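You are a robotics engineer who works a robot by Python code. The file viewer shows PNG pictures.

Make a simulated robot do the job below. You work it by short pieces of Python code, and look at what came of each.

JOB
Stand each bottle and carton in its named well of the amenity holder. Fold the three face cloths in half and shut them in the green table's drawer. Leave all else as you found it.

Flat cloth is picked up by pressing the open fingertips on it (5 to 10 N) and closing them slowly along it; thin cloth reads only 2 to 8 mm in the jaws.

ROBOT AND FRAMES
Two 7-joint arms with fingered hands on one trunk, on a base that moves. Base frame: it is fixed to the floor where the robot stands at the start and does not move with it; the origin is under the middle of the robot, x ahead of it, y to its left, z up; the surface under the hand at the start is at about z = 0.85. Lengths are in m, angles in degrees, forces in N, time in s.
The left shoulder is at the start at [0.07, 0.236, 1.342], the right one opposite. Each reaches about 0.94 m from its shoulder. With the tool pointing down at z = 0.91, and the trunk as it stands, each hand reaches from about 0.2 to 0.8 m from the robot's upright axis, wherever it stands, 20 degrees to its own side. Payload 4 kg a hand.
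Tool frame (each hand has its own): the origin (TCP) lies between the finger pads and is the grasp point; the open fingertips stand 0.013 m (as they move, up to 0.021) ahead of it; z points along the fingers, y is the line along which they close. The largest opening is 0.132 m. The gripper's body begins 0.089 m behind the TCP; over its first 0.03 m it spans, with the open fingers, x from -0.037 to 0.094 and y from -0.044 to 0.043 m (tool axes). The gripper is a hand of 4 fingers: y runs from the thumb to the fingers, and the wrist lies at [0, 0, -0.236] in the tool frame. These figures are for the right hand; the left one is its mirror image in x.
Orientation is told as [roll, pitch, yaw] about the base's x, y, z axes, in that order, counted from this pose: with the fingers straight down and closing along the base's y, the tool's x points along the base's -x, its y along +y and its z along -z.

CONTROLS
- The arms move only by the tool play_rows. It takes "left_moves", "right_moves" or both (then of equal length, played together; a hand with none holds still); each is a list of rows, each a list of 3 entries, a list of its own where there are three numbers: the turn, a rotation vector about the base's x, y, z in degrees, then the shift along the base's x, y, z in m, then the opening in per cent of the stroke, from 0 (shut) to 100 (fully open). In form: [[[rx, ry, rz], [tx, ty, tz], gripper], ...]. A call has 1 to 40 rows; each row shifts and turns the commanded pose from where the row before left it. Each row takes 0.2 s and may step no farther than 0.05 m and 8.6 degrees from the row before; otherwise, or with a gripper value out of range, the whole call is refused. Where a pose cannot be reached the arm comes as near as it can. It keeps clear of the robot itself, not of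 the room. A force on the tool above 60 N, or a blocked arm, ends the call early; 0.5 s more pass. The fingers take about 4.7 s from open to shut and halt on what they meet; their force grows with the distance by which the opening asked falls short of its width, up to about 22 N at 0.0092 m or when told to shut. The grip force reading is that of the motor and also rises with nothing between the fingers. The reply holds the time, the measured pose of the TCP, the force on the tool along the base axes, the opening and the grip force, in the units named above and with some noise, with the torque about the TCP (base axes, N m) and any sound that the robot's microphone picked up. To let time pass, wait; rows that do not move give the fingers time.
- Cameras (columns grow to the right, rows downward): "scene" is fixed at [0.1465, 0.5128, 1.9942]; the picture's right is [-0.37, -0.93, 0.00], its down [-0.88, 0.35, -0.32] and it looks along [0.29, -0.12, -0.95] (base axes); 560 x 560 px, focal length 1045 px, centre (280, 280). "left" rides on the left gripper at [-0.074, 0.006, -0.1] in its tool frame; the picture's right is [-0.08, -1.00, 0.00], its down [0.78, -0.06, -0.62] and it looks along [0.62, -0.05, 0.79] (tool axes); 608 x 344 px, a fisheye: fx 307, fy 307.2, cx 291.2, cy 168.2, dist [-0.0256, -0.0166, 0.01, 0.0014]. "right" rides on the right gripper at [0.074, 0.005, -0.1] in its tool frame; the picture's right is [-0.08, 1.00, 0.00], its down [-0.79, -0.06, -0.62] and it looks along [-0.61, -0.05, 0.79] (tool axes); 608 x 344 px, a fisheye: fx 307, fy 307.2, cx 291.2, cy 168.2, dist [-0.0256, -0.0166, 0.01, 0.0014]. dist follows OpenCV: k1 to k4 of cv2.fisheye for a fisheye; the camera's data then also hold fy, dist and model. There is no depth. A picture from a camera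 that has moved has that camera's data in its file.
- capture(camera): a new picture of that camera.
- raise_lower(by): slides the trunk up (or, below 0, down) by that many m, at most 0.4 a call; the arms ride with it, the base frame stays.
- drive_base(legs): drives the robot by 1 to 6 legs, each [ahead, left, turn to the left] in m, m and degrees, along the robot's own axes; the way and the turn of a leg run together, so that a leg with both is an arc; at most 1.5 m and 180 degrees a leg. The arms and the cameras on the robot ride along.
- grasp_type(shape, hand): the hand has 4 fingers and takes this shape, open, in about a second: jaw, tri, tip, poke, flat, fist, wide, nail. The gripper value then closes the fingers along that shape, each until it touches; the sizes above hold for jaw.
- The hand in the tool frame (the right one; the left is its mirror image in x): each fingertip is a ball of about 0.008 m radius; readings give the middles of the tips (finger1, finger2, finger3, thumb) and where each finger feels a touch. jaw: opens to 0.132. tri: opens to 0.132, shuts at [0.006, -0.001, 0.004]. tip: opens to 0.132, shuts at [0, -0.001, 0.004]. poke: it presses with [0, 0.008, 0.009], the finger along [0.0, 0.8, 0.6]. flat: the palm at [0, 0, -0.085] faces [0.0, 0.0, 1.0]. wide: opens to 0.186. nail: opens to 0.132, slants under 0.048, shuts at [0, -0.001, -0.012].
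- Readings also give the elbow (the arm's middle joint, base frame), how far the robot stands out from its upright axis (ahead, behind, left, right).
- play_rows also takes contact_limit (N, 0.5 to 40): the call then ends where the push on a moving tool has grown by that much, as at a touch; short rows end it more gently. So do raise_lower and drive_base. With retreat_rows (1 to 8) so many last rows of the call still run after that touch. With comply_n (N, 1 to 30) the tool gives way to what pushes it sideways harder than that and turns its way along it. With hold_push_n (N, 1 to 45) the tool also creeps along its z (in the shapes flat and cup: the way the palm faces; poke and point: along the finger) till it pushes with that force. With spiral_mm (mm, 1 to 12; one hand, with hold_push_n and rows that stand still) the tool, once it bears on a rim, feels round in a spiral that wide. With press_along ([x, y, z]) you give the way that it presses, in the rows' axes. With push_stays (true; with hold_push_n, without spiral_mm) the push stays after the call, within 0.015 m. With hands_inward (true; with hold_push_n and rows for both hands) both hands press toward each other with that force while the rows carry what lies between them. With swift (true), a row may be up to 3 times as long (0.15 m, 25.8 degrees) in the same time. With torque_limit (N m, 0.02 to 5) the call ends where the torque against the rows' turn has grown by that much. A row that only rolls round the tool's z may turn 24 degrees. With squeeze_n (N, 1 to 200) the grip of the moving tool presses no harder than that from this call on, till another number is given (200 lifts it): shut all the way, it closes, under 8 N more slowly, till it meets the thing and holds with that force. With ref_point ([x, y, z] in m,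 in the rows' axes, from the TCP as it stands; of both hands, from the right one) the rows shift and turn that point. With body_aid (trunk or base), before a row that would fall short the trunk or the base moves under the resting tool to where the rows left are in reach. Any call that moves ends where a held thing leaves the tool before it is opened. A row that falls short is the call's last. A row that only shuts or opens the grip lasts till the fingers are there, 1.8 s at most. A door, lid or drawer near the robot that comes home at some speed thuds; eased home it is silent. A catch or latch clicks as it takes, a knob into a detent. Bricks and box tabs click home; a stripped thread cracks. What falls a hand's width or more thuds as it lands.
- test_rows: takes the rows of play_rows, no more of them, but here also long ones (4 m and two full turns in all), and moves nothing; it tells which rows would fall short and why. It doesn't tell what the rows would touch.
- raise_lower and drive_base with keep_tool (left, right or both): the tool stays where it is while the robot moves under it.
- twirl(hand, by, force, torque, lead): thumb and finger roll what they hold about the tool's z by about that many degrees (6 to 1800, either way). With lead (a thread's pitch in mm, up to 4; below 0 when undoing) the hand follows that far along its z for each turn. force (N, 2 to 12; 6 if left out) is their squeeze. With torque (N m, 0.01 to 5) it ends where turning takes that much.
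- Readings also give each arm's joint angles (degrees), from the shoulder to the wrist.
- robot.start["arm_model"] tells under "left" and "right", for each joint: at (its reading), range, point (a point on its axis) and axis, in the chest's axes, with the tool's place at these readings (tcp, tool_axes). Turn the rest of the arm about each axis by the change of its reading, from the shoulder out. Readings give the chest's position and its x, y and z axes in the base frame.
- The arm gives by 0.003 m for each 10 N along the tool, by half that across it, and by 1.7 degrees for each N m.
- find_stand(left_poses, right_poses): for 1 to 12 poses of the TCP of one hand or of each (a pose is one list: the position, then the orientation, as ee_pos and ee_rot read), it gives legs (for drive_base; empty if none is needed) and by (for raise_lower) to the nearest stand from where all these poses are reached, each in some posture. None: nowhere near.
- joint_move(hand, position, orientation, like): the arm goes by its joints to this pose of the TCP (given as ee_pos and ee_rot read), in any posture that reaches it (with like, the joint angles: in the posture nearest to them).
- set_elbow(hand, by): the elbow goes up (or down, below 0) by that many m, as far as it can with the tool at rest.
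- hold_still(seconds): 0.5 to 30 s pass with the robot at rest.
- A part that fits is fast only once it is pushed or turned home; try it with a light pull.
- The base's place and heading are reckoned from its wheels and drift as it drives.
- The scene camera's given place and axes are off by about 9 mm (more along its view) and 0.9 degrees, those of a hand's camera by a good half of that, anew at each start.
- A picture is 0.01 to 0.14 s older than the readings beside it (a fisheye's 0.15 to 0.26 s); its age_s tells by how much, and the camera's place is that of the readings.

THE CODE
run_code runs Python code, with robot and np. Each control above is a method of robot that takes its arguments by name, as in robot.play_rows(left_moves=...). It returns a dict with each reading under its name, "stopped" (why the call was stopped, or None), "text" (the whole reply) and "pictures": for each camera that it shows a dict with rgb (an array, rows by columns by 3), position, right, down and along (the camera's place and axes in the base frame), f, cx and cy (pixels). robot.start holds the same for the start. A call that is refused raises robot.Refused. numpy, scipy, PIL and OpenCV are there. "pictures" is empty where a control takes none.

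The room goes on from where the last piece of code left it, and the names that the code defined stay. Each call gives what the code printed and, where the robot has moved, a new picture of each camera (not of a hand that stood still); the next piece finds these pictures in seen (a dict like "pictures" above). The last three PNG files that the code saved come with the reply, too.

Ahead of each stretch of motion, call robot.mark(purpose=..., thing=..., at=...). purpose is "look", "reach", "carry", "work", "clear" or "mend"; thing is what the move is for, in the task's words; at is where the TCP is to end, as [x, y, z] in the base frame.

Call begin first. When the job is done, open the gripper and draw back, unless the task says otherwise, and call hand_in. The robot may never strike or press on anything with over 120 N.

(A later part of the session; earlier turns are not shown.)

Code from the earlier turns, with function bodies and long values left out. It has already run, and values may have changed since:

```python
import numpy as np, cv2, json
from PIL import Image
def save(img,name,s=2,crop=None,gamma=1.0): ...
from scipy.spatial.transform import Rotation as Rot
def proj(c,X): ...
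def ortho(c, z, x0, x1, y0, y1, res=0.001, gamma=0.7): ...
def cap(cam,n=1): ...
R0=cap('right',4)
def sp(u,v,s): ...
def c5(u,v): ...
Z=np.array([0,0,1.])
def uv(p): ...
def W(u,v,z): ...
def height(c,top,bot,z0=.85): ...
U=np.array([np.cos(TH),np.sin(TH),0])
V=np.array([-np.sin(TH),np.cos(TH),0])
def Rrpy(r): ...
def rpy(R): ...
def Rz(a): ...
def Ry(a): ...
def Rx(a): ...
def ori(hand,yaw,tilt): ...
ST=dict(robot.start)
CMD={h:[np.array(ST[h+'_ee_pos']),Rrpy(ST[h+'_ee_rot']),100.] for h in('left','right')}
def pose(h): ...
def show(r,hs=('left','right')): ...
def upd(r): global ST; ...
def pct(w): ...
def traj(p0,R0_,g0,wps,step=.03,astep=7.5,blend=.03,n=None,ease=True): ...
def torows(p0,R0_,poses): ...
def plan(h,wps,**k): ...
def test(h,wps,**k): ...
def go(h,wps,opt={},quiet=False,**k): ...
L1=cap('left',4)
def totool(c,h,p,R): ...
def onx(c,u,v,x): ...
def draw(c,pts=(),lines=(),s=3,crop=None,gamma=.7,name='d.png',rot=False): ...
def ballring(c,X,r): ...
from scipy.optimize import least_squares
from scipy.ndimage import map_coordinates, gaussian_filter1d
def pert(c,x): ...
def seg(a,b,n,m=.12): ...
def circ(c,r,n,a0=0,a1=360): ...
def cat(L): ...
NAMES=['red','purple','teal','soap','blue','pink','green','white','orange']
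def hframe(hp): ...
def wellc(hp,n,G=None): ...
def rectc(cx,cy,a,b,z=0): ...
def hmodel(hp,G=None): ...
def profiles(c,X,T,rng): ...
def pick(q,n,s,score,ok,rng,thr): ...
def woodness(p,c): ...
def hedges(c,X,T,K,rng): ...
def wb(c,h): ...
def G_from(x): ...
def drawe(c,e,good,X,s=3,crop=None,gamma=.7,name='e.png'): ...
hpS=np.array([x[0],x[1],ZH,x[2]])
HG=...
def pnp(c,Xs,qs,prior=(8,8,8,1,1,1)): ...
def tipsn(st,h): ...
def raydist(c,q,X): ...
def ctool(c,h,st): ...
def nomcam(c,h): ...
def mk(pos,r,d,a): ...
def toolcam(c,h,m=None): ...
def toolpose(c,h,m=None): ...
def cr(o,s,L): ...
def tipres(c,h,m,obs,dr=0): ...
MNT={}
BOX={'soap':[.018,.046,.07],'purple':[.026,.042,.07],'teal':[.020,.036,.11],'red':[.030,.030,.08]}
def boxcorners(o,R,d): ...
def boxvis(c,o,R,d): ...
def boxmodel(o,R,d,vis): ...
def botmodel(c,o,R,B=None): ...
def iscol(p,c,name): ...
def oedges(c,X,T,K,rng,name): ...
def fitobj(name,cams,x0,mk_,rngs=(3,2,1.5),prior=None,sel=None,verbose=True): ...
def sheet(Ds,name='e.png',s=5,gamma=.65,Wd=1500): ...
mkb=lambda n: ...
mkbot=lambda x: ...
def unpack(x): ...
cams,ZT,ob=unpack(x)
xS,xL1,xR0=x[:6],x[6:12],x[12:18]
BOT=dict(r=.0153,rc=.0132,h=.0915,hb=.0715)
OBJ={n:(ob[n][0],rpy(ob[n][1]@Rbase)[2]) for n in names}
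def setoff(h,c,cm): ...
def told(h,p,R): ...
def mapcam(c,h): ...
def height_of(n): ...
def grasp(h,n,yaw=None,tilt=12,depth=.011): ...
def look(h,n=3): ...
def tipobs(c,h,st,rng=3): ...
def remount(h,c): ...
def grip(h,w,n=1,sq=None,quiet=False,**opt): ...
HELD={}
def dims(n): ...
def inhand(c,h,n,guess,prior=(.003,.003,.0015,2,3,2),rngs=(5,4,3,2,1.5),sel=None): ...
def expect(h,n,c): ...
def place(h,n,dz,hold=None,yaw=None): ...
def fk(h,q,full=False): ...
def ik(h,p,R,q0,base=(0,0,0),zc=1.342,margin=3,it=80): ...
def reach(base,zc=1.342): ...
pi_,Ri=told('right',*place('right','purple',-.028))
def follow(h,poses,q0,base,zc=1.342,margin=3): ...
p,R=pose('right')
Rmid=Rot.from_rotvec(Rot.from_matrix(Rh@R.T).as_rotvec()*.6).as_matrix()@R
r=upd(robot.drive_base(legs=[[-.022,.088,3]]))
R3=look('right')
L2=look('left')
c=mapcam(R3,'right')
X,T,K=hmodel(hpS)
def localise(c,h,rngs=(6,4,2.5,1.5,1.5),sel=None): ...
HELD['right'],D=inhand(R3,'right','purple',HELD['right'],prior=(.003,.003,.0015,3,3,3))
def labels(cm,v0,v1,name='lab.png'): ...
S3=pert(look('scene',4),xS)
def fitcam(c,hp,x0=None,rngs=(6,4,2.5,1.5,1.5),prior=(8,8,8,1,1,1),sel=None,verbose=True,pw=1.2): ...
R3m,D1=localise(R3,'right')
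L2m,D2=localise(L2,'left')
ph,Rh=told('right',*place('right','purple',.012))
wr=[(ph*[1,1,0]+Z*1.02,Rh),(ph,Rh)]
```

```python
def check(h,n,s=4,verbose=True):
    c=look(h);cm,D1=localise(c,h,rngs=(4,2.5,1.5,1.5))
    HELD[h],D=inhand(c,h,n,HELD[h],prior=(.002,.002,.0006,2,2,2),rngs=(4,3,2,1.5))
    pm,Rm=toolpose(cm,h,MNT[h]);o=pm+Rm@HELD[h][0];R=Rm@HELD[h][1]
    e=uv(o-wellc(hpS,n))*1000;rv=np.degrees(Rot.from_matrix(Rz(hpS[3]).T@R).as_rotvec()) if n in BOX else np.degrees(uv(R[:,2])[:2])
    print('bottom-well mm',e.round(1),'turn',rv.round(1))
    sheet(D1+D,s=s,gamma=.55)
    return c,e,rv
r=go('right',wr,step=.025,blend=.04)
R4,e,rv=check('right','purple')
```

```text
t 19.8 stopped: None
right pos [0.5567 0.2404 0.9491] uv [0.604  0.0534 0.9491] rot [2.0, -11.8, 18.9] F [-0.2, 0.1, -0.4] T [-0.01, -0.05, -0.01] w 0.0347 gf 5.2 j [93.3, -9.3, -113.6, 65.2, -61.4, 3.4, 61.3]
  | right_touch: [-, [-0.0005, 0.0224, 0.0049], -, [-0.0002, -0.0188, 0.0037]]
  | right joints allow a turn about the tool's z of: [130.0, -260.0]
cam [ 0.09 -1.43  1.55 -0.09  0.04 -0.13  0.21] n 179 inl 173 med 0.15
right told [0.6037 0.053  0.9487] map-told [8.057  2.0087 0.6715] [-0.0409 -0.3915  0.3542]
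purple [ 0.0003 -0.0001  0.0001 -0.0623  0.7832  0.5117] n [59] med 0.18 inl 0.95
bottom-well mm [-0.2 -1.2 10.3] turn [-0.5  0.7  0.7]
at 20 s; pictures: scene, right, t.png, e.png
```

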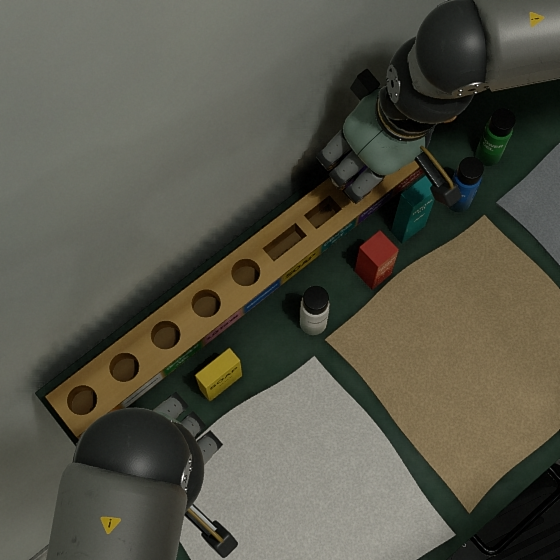

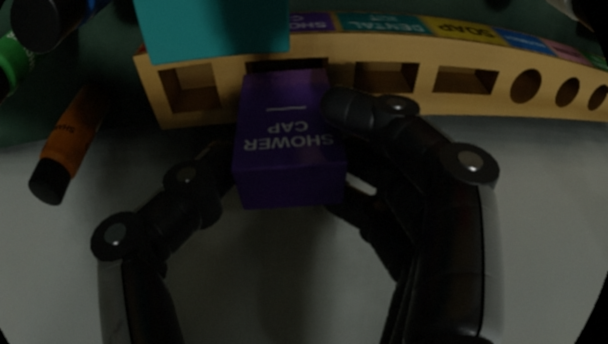

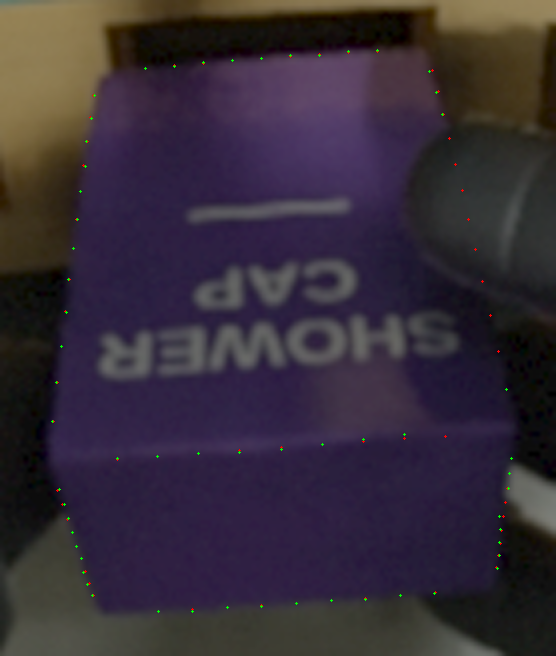

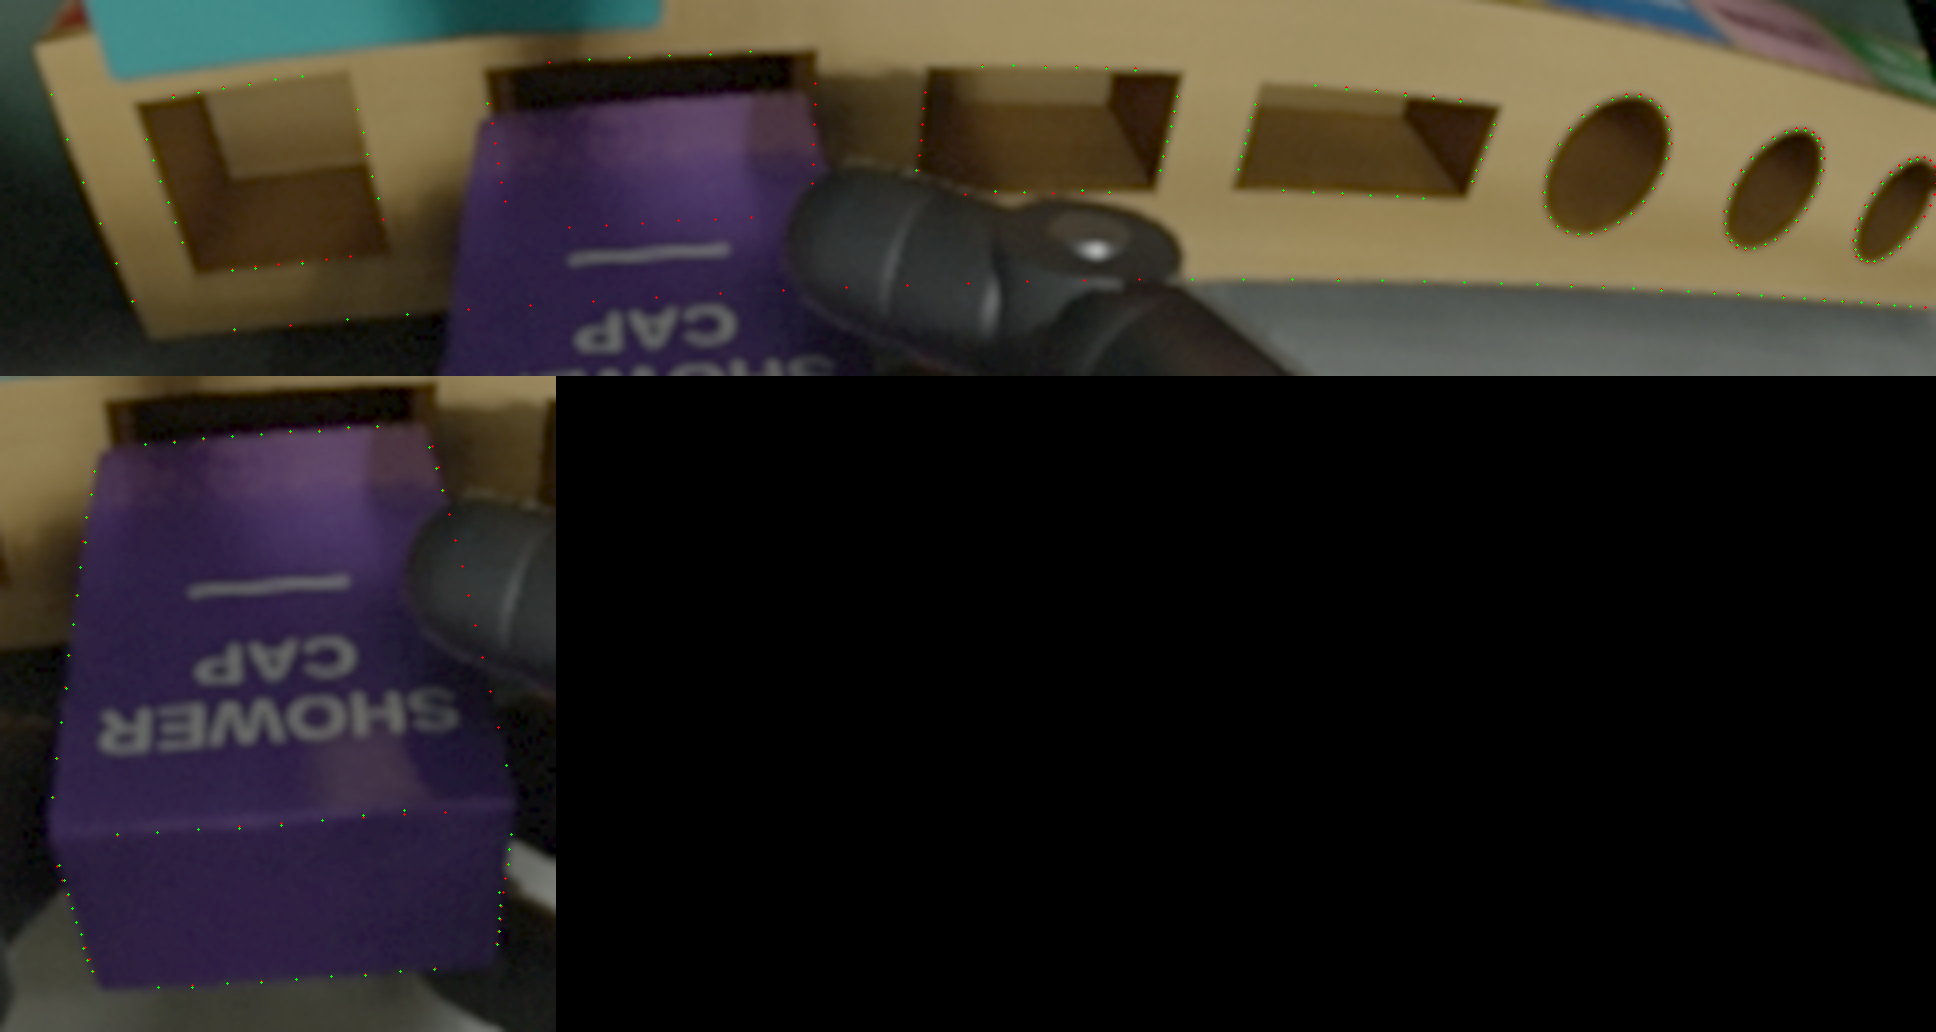

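```python
cm=mapcam(R4,'right');o,Rh_=hframe(hpS)
best=[]
for dep in np.arange(.018,.034,.0005):
    tot=0
    for n in('red','teal','soap'):
        y=(NAMES.index(n)-4)*HG['pitch'];q=rectc(0,y,*HG[n],z=-dep);X,T=seg(q[1],q[2],8,.3)
        if n!='red': X,T=seg(q[1]*.45+q[2]*.55,q[2],6,.15)
        else: X,T=seg(q[1],q[1]*.45+q[2]*.55,6,.15)
        qq,nn,s,pr,ok=profiles(cm,X@Rh_.T+o,T@Rh_.T,0);g=gaussian_filter1d(pr[...,0],2.5,axis=1,order=1)
        tot+=g[:,len(s)//2].mean()
    best.append((round(dep,4),round(float(tot),2)))
print(best)
```

```text
[(np.float64(0.018), 0.18), (np.float64(0.0185), 0.13), (np.float64(0.019), 0.07), (np.float64(0.0195), 0.03), (np.float64(0.02), 0.01), (np.float64(0.0205), -0.01), (np.float64(0.021), -0.03), (np.float64(0.0215), -0.02), (np.float64(0.022), 0.08), (np.float64(0.0225), 0.36), (np.float64(0.023), 0.92), (np.float64(0.0235), 1.76), (np.float64(0.024), 2.78), (np.float64(0.0245), 3.79), (np.float64(0.025), 4.58), (np.float64(0.0255), 4.97), (np.float64(0.026), 4.89), (np.float64(0.0265), 4.37), (np.float64(0.027), 3.59), (np.float64(0.0275), 2.71), (np.float64(0.028), 1.93), (np.float64(0.0285), 1.33), (np.float64(0.029), 0.94), (np.float64(0.0295), 0.77), (np.float64(0.03), 0.8), (np.float64(0.0305), 1.05), (np.float64(0.031), 1.53), (np.float64(0.0315), 2.2), (np.float64(0.032), 2.99), (np.float64(0.0325), 3.79), (np.float64(0.033), 4.47), (np.float64(0.0335), 4.96), (np.float64(0.034), 5.2)]
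at 20 s; pictures: none, as the robot has not moved
```

```python
DEP=.026
def insert(h,n,e,rv,extra=.0005,limit=3.5,rot=True):
    p,R=pose(h);g=CMD[h][2];e=np.array(e)*1e-3
    rvw=(Rz(hpS[3])@np.radians(-np.array(rv)) if n in BOX else np.radians(rv[1])*U-np.radians(rv[0])*V)*(1 if rot else 0)
    b=R@HELD[h][0];dR=Rot.from_rotvec(rvw).as_matrix()
    d0=-W(e[0],e[1],0)+b-dR@b
    first=max(e[2]-.005,.002)
    rows=[[np.degrees(rvw).tolist(),(d0-Z*first*.5).tolist(),g],[[0,0,0],[0,0,-first*.5],g]]
    rest=e[2]-first+DEP+extra;m=int(np.ceil(rest/.0045))
    rows+=[[[0,0,0],[0,0,-rest/m],g]]*m
    r=upd(robot.play_rows(**{h+'_moves':rows},contact_limit=limit));show(r,(h,))
    print('went down %.1f of %.1f mm'%((p[2]-pose(h)[0][2])*1000,(e[2]+DEP+extra)*1000))
    return r
r=insert('right','purple',e,rv)
R5=look('right');save(R5,'r.png',4,crop=(130,20,480,220),gamma=.5)
```

```text
t 22.3 stopped: None
right pos [0.5563 0.2414 0.913 ] uv [0.604  0.0545 0.913 ] rot [2.8, -12.4, 18.2] F [-0.2, -0.3, 1.4] T [-0.03, -0.02, 0.0] w 0.0347 gf 5.4 j [89.3, -9.6, -115.2, 63.0, -58.3, 0.9, 60.4]
  | right_touch: [-, [0.0009, 0.0222, 0.0049], -, [-0.0004, -0.0194, 0.0044]]
  | right joints allow a turn about the tool's z of: [170.0, -260.0]
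went down 36.1 of 36.8 mm
at 22 s; pictures: scene, right, r.png
```

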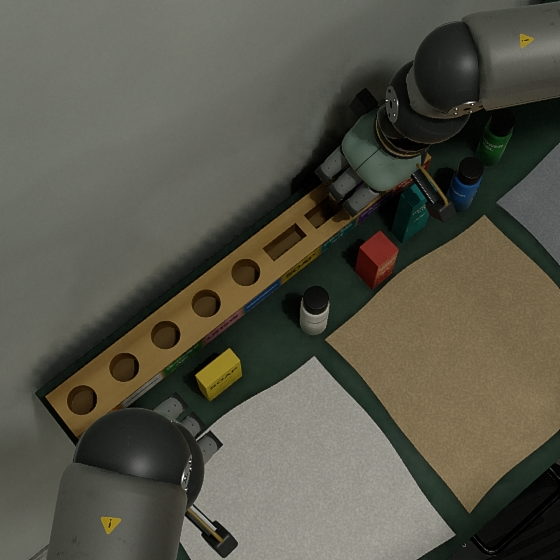

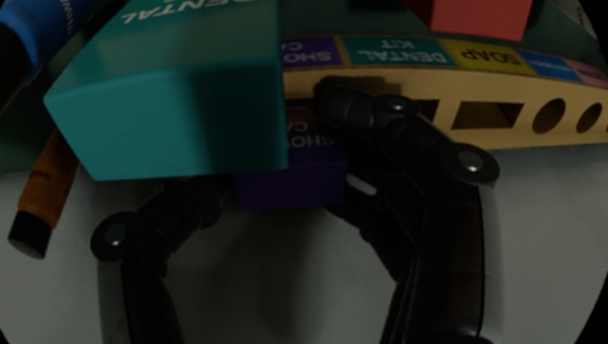

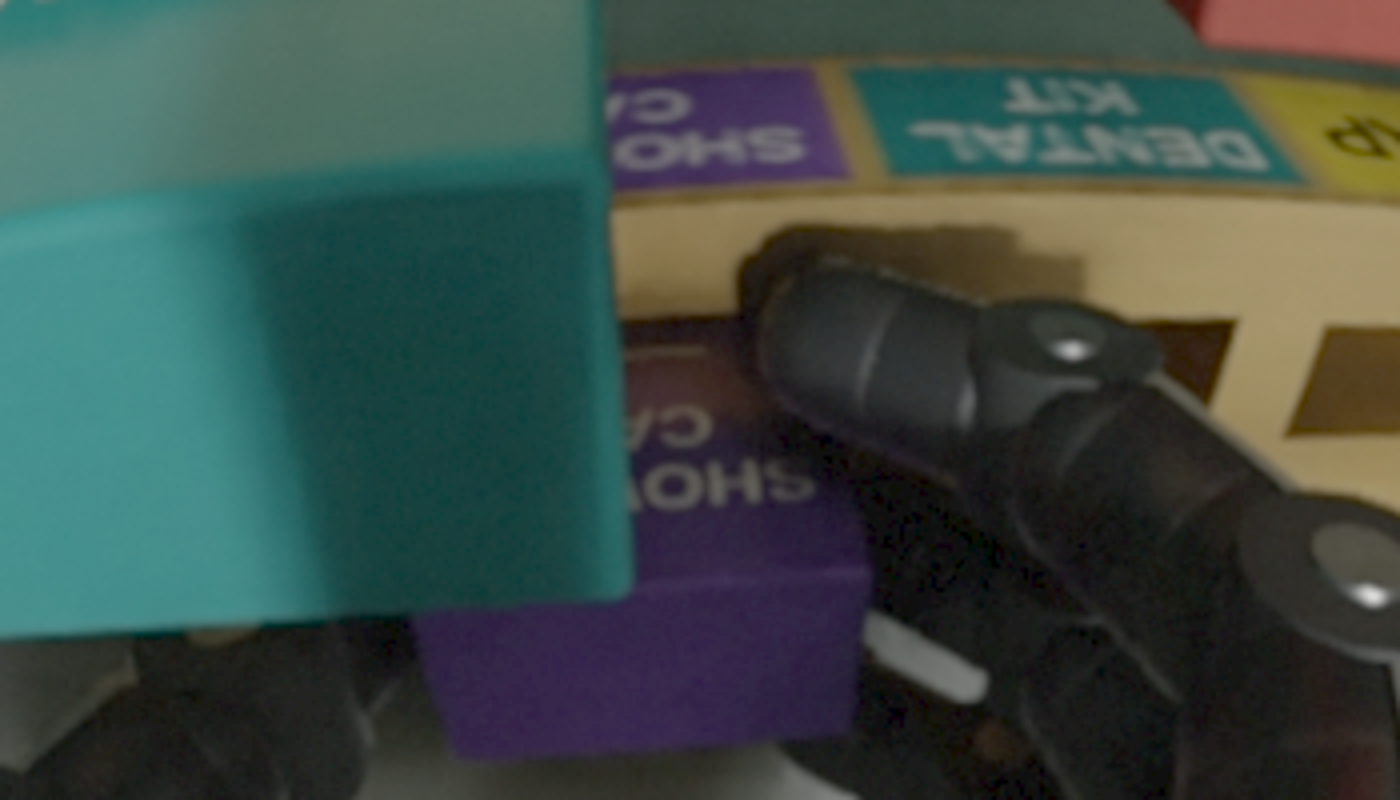

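```python
robot.mark(purpose='clear',thing='shower cap carton',at=W(.34,-.27,1.07).tolist())
grip('right',.056,1,quiet=True)
p,R=pose('right')
r=go('right',[(p+Z*.12,R),(W(.34,-.27,1.07),ori('right',18.3,-15),60)],step=.035,blend=.04)
R6=look('right');save(R6,'r.png',2.5,gamma=.55)
```

```text
t 27.6 stopped: None
right pos [ 0.4073 -0.1495  1.0695] uv [ 0.3398 -0.2698  1.0695] rot [0.0, 14.7, 18.1] F [0.1, 0.3, 0.3] T [-0.05, 0.0, 0.02] w 0.0779 gf 0.1 j [122.0, 41.7, -127.1, 115.7, -76.3, 26.5, 51.0]
  | right joints allow a turn about the tool's z of: [120.0, -220.0]
at 28 s; pictures: scene, right, r.png
```

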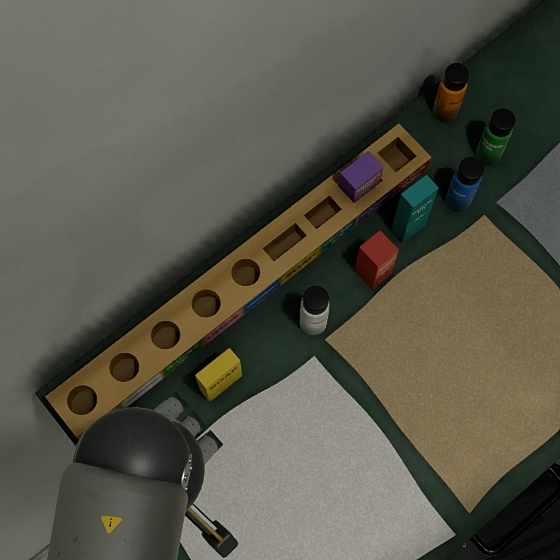

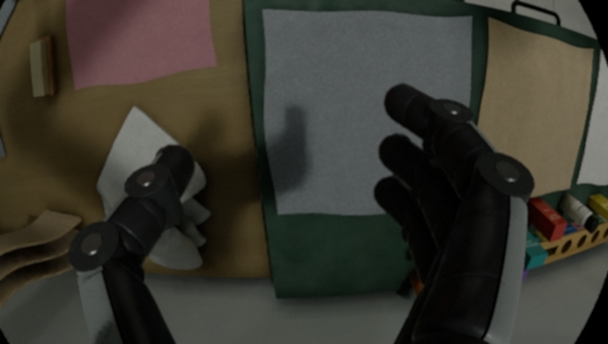

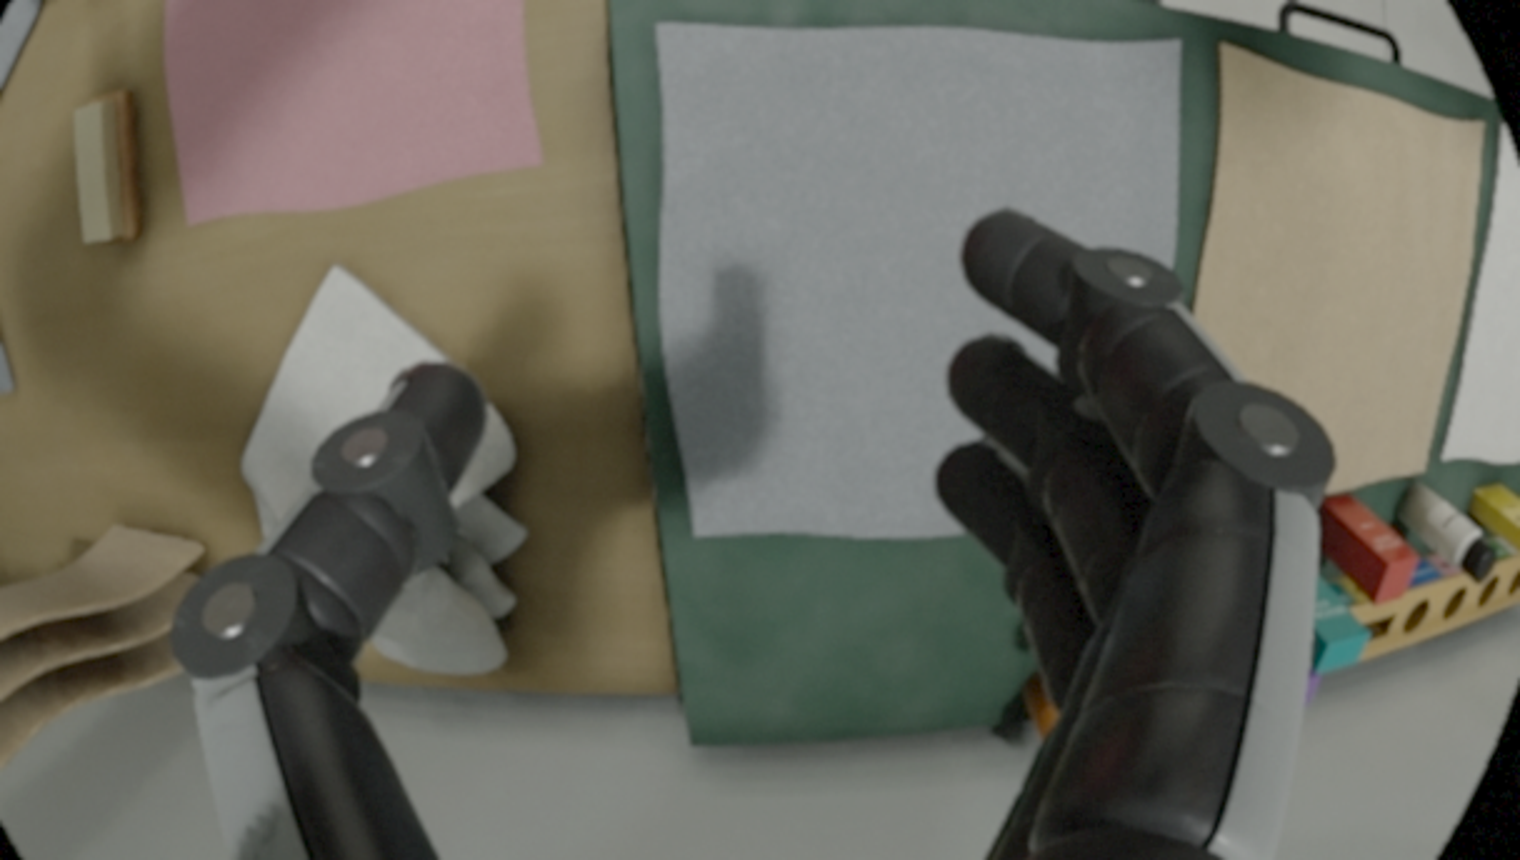

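```python
S4=pert(look('scene',4),xS)
def refit(n,cams,zprior=.0003):
    p=uv(OBJ[n][0])
    if n in BOX:
        x,D=fitobj(n,cams,[p[0],p[1],OBJ[n][1],BOX[n][2],ZT],mkb(n),prior=np.array([.004,.004,3,.0005,zprior]),rngs=(4,2.5,1.5,1.5));return (W(x[0],x[1],ZT),x[2]),D
    x,D=fitobj(n,cams,[p[0],p[1],ZT],mkbot,prior=np.array([.004,.004,zprior]),rngs=(4,2.5,1.5,1.5));return (W(x[0],x[1],ZT),0.),D
for n in('soap','white','green','blue','orange','red','teal'):
    print(uv(OBJ[n][0]),OBJ[n][1]);a,D=refit(n,[S4])
def width_of(n): return BOX[n][1] if n in BOX else 2*BOT['rc']
def gpose(h,n,yaw=None,depth=.011,yoff=.0015):
    p,R=grasp(h,n,yaw=yaw,depth=depth);return told(h,p-R[:,1]*yoff,R)
def precheck(h,n,yaw=None,depth=.011):
    c=look(h);cm=mapcam(c,h)
    a,D=refit(n,[cm],zprior=.0015)
    print('seen-minus-map mm',uv(a[0]-OBJ[n][0])*1000,a[1]-OBJ[n][1]);sheet(D,s=4,gamma=.55)
    return c,a
pg,Rg=gpose('left','soap',depth=.012)
robot.mark(purpose='reach',thing='soap carton',at=pg.tolist())
r=go('left',[(pg+Z*.075,Rg,pct(.062)),(pg,Rg)],step=.025,blend=.04)
L3,a=precheck('left','soap')
```

```text
[0.5406 0.3251 0.8535] 18.161318120220898
soap [ 0.5413  0.3257 17.7935  0.0682  0.8536] n [87] med 0.13 inl 0.99
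[0.5288 0.2012 0.8535] 0.0
white [0.5287 0.2014 0.8535] n [66] med 0.12 inl 1.0
[ 0.5533 -0.0952  0.8535] 0.0
green [ 0.5531 -0.0951  0.8535] n [62] med 0.16 inl 0.95
[ 0.5327 -0.0267  0.8535] 0.0
blue [ 0.5327 -0.0266  0.8536] n [46] med 0.13 inl 0.96
[ 0.6288 -0.0951  0.8535] 0.0
orange [ 0.6287 -0.0949  0.8536] n [50] med 0.14 inl 0.96
[0.5298 0.1101 0.8535] 19.01155895403081
red [ 0.5297  0.1102 19.1112  0.0797  0.8536] n [88] med 0.11 inl 1.0
[0.5445 0.042  0.8535] 17.349746484706966
teal [ 0.5441  0.0428 16.6477  0.1098  0.8535] n [89] med 0.13 inl 0.99
t 30.8 stopped: None
left pos [0.4086 0.4627 0.9091] uv [0.5332 0.311  0.9091] rot [0.8, 11.7, -162.0] F [-0.2, 0.3, 0.2] T [-0.06, -0.01, -0.02] w 0.0624 gf 0.1 j [66.6, 69.2, -85.8, 117.3, -70.7, -25.2, 58.5]
  | left joints allow a turn about the tool's z of: [230.0, -110.0]
soap [ 0.5392  0.3263 17.8109  0.0678  0.8555] n [65] med 0.17 inl 0.86
seen-minus-map mm [-1.3915  1.1971  0.    ] -0.35041231999349165
at 31 s; pictures: scene, left, t.png, e.png
```

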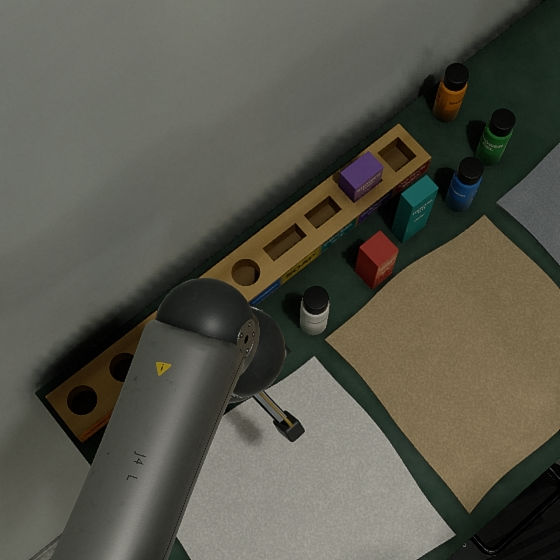

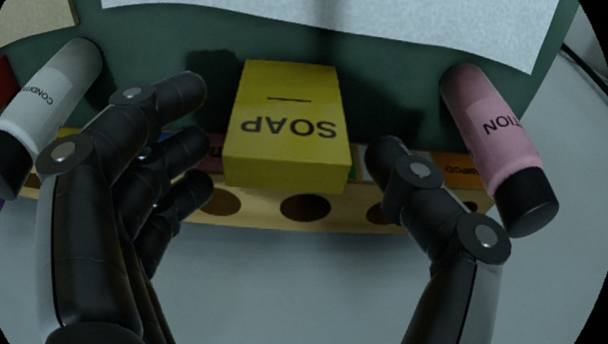

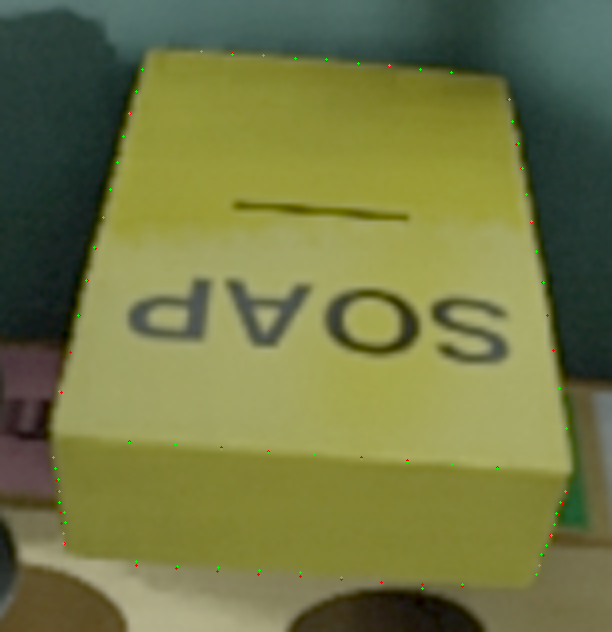

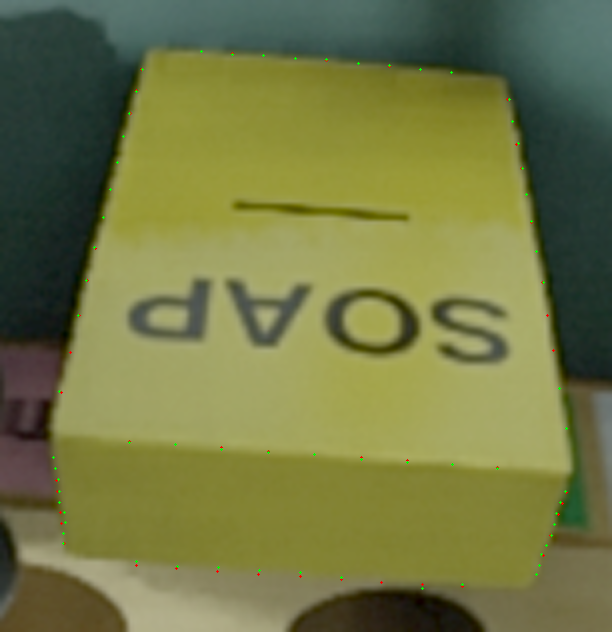

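```python
def take(h,n,a,short=.009,sq=9):
    d=(a[0]-OBJ[n][0]);OBJ[n]=(OBJ[n][0],OBJ[n][1]);g=pct(width_of(n)-short);CMD[h][2]=g
    r=upd(robot.play_rows(**{h+'_moves':[[[0,0,0],(d*[1,1,0]).tolist(),g],[[0,0,0],[0,0,0],g]]},squeeze_n=sq));show(r,(h,));print(r[h+'_fingertips'])
    c=look(h);keep=OBJ[n];OBJ[n]=a;gs=expect(h,n,c);OBJ[n]=keep
    HELD[h],D=inhand(c,h,n,gs,prior=(.002,.003,.0015,3,2,2));sheet(D,s=4,gamma=.55)
    return c
def carry(h,n,lift,yaw=None,dz=.012,via=None):
    ph,Rh=told(h,*place(h,n,dz,yaw=yaw));p,R=pose(h)
    robot.mark(purpose='carry',thing=THING[n],at=(ph-Z*(dz+DEP)).tolist())
    zt=p[2]+lift
    wp=[(p*[1,1,0]+Z*zt,R)]+(via or [])+[(ph*[1,1,0]+Z*max(zt,ph[2]+.02),Rh),(ph,Rh)]
    rows,_=plan(h,wp,step=.03,blend=.03);t=robot.test_rows(**{h+'_moves':rows})['text']
    if 'every row' not in t: print(t);return None
    return go(h,wp,step=.03,blend=.03)
THING={'soap':'soap carton','teal':'dental kit carton','red':'cotton buds carton','purple':'shower cap carton','orange':'shampoo bottle','white':'conditioner bottle','green':'shower gel bottle','pink':'lotion bottle','blue':'mouthwash bottle'}
c=take('left','soap',a)
```

```text
t 31.7 stopped: None
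left pos [0.4065 0.4634 0.9093] uv [0.5314 0.3123 0.9093] rot [0.8, 11.7, -161.9] F [-0.1, -0.1, -0.1] T [0.0, -0.01, 0.0] w 0.0454 gf 3.6 j [66.5, 69.5, -85.7, 117.6, -70.6, -25.2, 58.5]
  | left joints allow a turn about the tool's z of: [230.0, -110.0]
[[-0.0226, 0.031, 0.005], [0.0001, 0.0311, 0.0048], [0.0231, 0.0304, 0.0051], [0.0, -0.0323, 0.0036]]
soap [ 0.0011  0.0013  0.0009 -0.6783  0.0919 -0.1977] n [67] med 0.23 inl 0.9
at 32 s; pictures: scene, left, t.png, e.png
```

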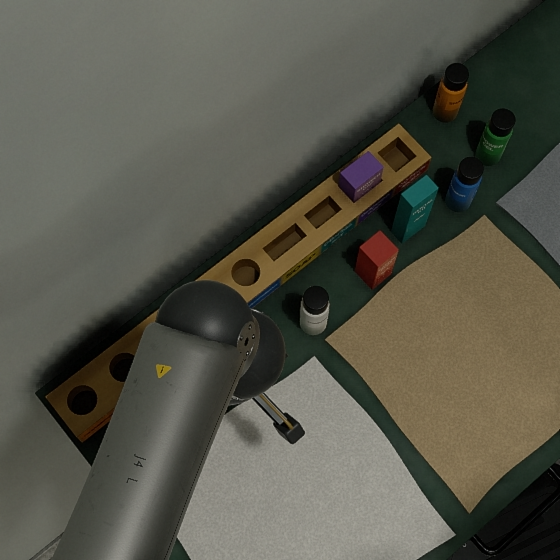

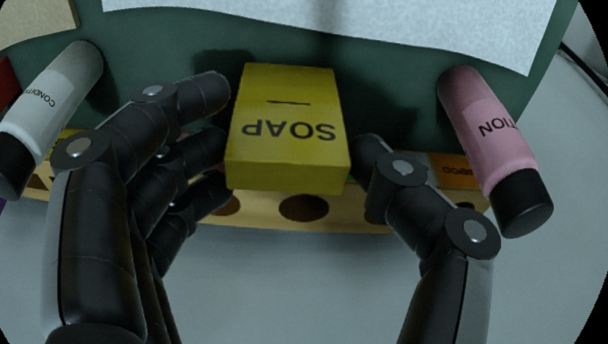

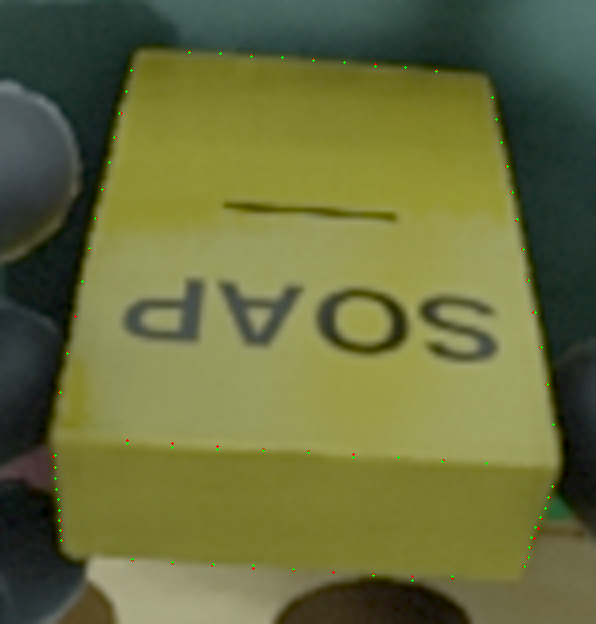

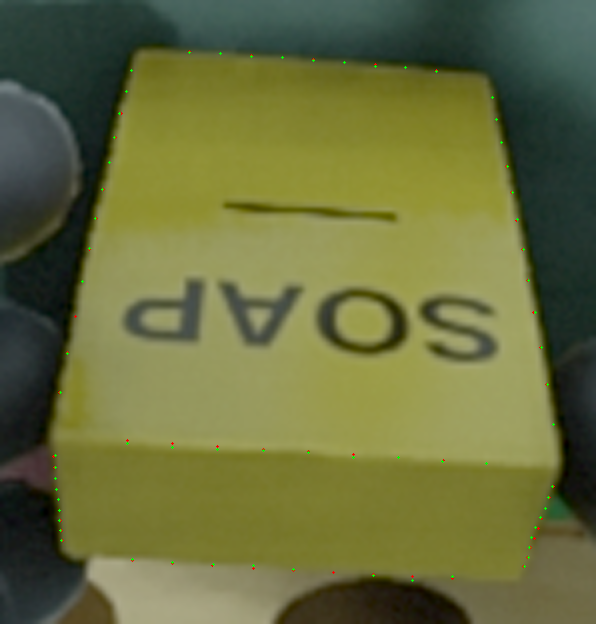

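```python
r=grip('left',.037,3)
c=look('left');HELD['left'],D=inhand(c,'left','soap',HELD['left'],prior=(.002,.003,.0015,3,2,2));sheet(D,s=4,gamma=.55)
```

```text
t 32.9 stopped: None
left pos [0.4065 0.4635 0.9093] uv [0.5315 0.3124 0.9093] rot [0.8, 11.7, -162.0] F [-0.3, 0.3, 0.0] T [0.01, -0.02, 0.0] w 0.0378 gf 2.4 j [66.5, 69.5, -85.7, 117.6, -70.7, -25.2, 58.5]
  | left_mean force: [-0.26, 0.24, -0.1]
  | left_touch: [-, [0.0003, 0.0251, 0.0059], -, [-0.0001, -0.0211, 0.004]]
  | right_mean force: [-0.05, -0.02, 0.19]
  | left joints allow a turn about the tool's z of: [230.0, -110.0]
[[-0.0236, 0.0246, 0.0052], [-0.0005, 0.0315, 0.0057], [0.0222, 0.0252, 0.0041], [-0.0003, -0.0291, 0.0044]]
soap [ 0.0001 -0.0026  0.      1.9301  0.1845  0.4702] n [63] med 0.15 inl 0.89
at 33 s; pictures: scene, left, t.png, e.png
```

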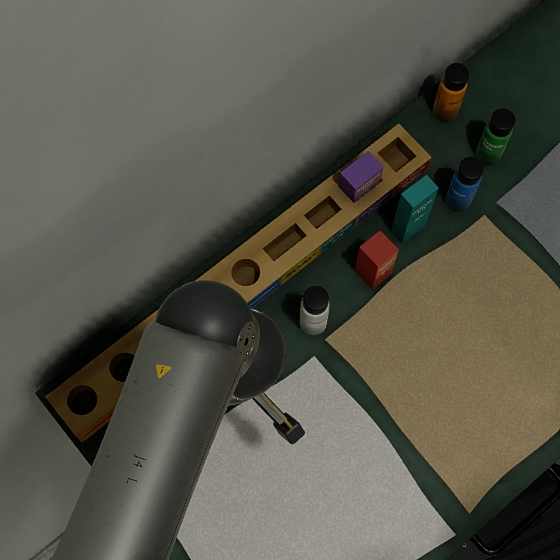

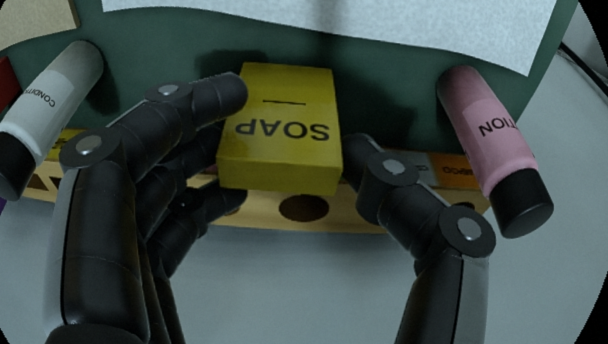

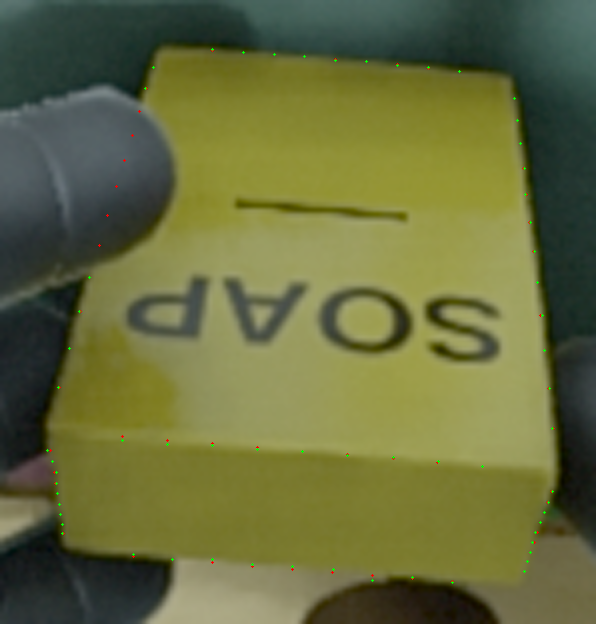

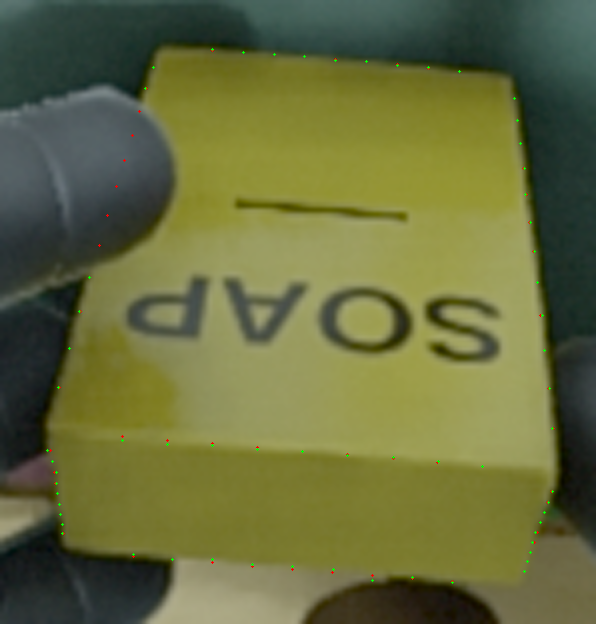

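```python
CMD['left'][2]=pct(.0335)
r=carry('left','soap',.112)
if r: c,e,rv=check('left','soap')
```

```text
t 36.2 stopped: None
left pos [0.5254 0.3411 0.9524] uv [0.6059 0.1589 0.9524] rot [2.1, 11.8, -161.7] F [0.0, 0.1, -0.4] T [0.0, 0.0, 0.0] w 0.0363 gf 6.5 j [95.2, 40.9, -112.1, 102.6, -65.9, -11.3, 75.4]
  | left_touch: [-, [-0.0006, 0.0248, 0.0054], -, [0.0, -0.0199, 0.0032]]
  | left joints allow a turn about the tool's z of: [260.0, -100.0]
cam [-4.23  0.06  3.66 -0.04 -0.2  -0.48  0.03] n 228 inl 217 med 0.11
left told [0.6056 0.1587 0.9531] map-told [ 7.9527 10.9611  3.4115] [ 0.3573 -0.3748  0.6074]
soap [ 0.      0.0003 -0.0002 -0.2288  0.8894  0.0546] n [62] med 0.2 inl 0.85
bottom-well mm [ 2.2 -5.2 10.5] turn [-0.8  1.   0.1]
at 36 s; pictures: scene, left, t.png
```

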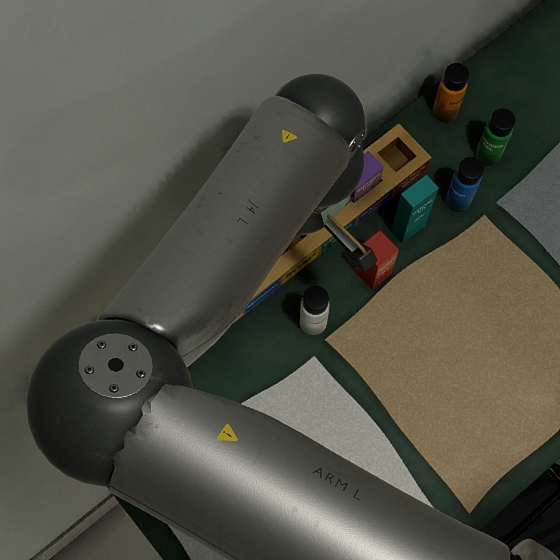

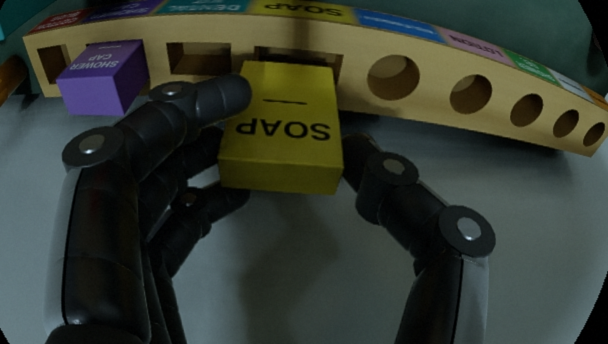

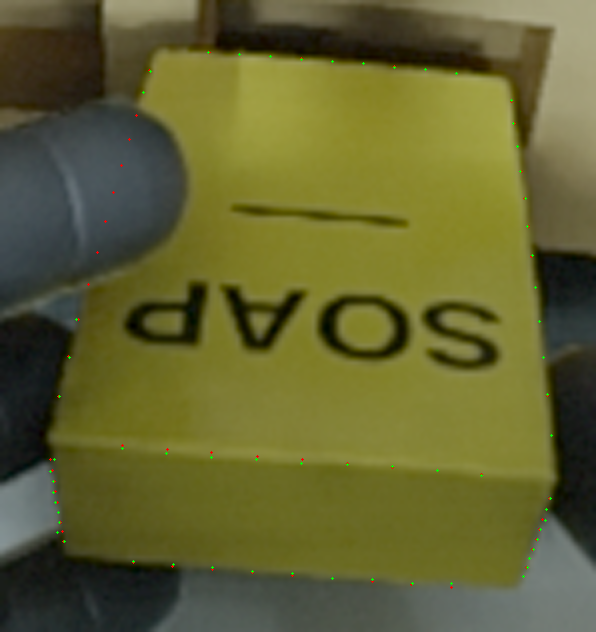

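```python
print('elbow',uv(ST['left_elbow']))
r=insert('left','soap',e,rv)
print('elbow',uv(ST['left_elbow']))
c=look('left');save(c,'r.png',4,crop=(130,20,480,220),gamma=.5)
```

```text
elbow [0.4585 0.4246 1.3561]
t 39.1 stopped: stopped in row 10 (left hand): the force on the tool changed by as much as was asked; the commanded pose now lies on the row's line, as far along as the tool got
left pos [0.5212 0.3452 0.9173] uv [0.6032 0.1641 0.9173] rot [1.2, 12.8, -161.8] F [0.0, -0.4, 0.8] T [0.0, 0.03, 0.0] w 0.0363 gf 6.5 j [91.3, 40.3, -113.4, 101.3, -63.0, -15.6, 74.3]
  | left_touch: [-, [-0.0005, 0.0257, 0.0058], -, [-0.0001, -0.0202, 0.0038]]
  | left joints allow a turn about the tool's z of: [260.0, -100.0]
  | stopped in row 10 (left hand): the force on the tool changed by as much as was asked; the commanded pose now lies on the row's line, as far along as the tool got
went down 35.1 of 37.0 mm
elbow [0.4599 0.4219 1.3359]
at 39 s; pictures: scene, left, r.png
```

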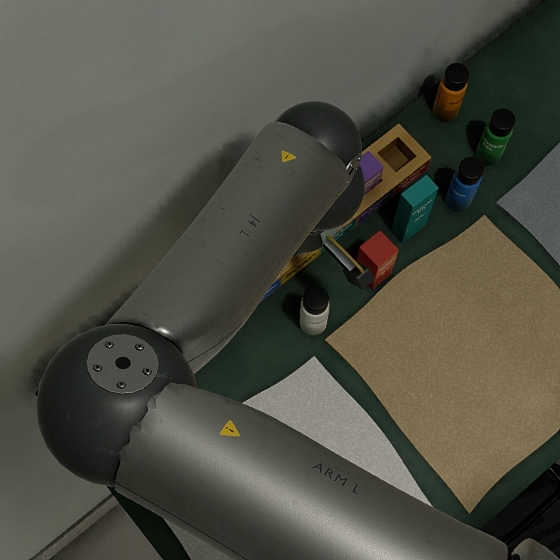

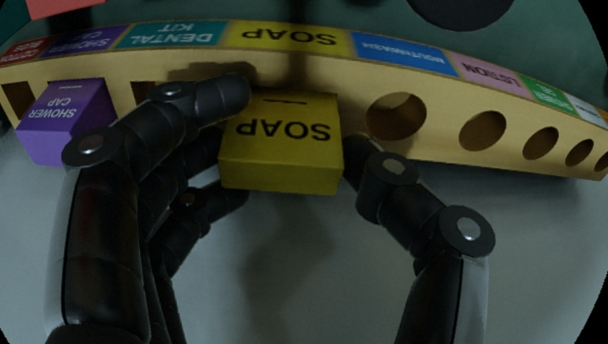

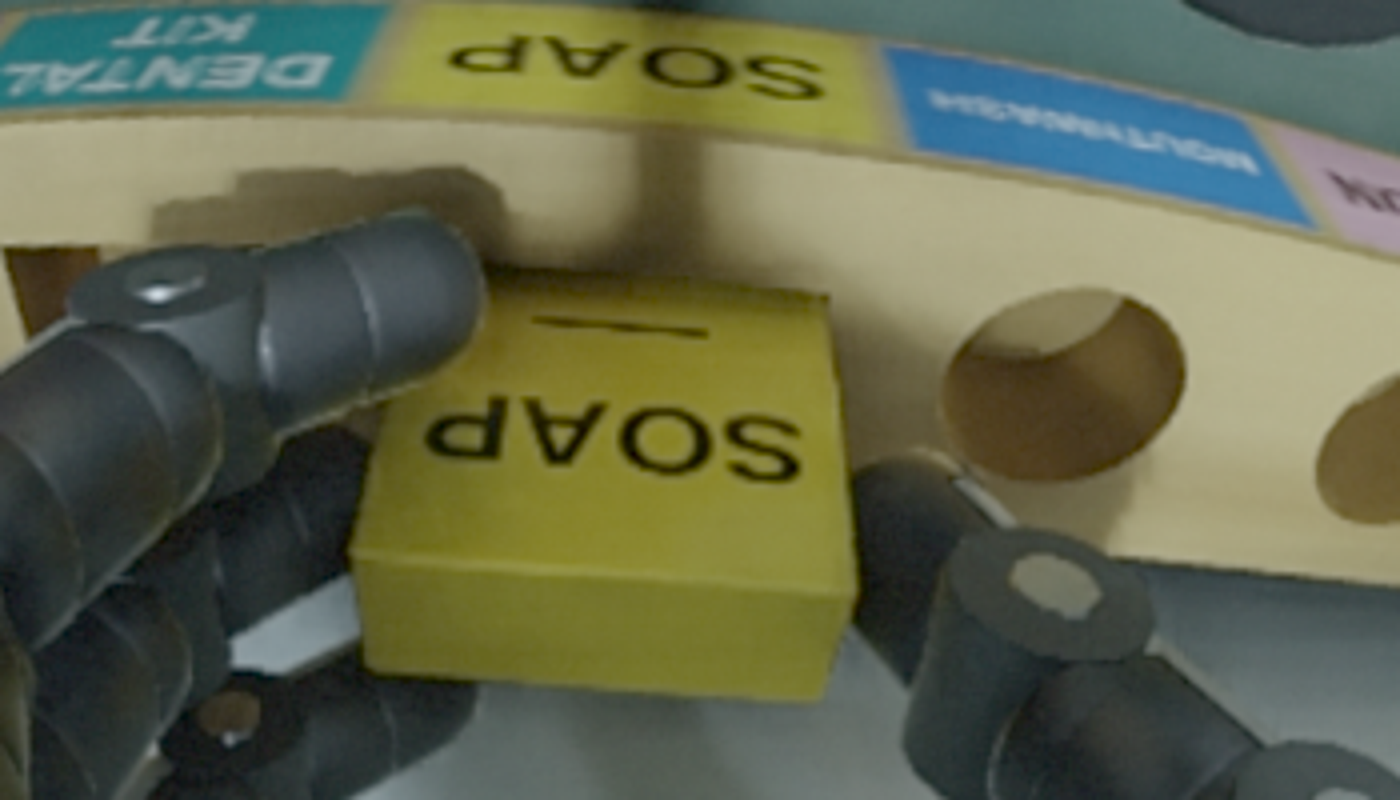

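```python
def nextone(h,cur,n,zt,yaw=None,depth=.011,rel=.011,opn=.017):
    p,R=pose(h)
    robot.mark(purpose='clear',thing=THING[cur],at=[p[0],p[1],zt])
    grip(h,width_of(cur)+rel,1,quiet=True)
    pg,Rg=gpose(h,n,yaw=yaw,depth=depth)
    wp=[(p*[1,1,0]+Z*zt,R),(pg*[1,1,0]+Z*zt,Rg,pct(width_of(n)+opn)),(pg,Rg)]
    rows,_=plan(h,wp,step=.032,blend=.025);t=robot.test_rows(**{h+'_moves':rows})['text']
    if 'every row' not in t: print(t);return None
    robot.mark(purpose='reach',thing=THING[n],at=pg.tolist())
    r=go(h,wp,step=.032,blend=.025);print('elbow',uv(r[h+'_elbow']));return r
OBJ['teal']=(W(.5443,.0425,ZT),16.9);BOX['teal'][2]=.109
r=nextone('left','soap','teal',1.005)
if r: c,a=precheck('left','teal')
```

```text
t 43.2 stopped: None
left pos [0.4972 0.1985 0.9524] uv [0.5344 0.0323 0.9524] rot [0.2, 11.8, -163.6] F [-0.2, 0.3, -0.1] T [-0.05, -0.03, -0.01] w 0.0536 gf 0.0 j [97.8, 19.0, -114.9, 103.1, -67.7, -9.7, 96.3]
  | left joints allow a turn about the tool's z of: [280.0, -80.0]
elbow [0.4801 0.2952 1.3741]
teal [ 0.5434  0.0446 17.1383  0.1089  0.853 ] n [69] med 0.19 inl 0.9
seen-minus-map mm [-0.9124  2.102   0.    ] 0.2382906721660767
at 43 s; pictures: scene, left, t.png, e.png
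```

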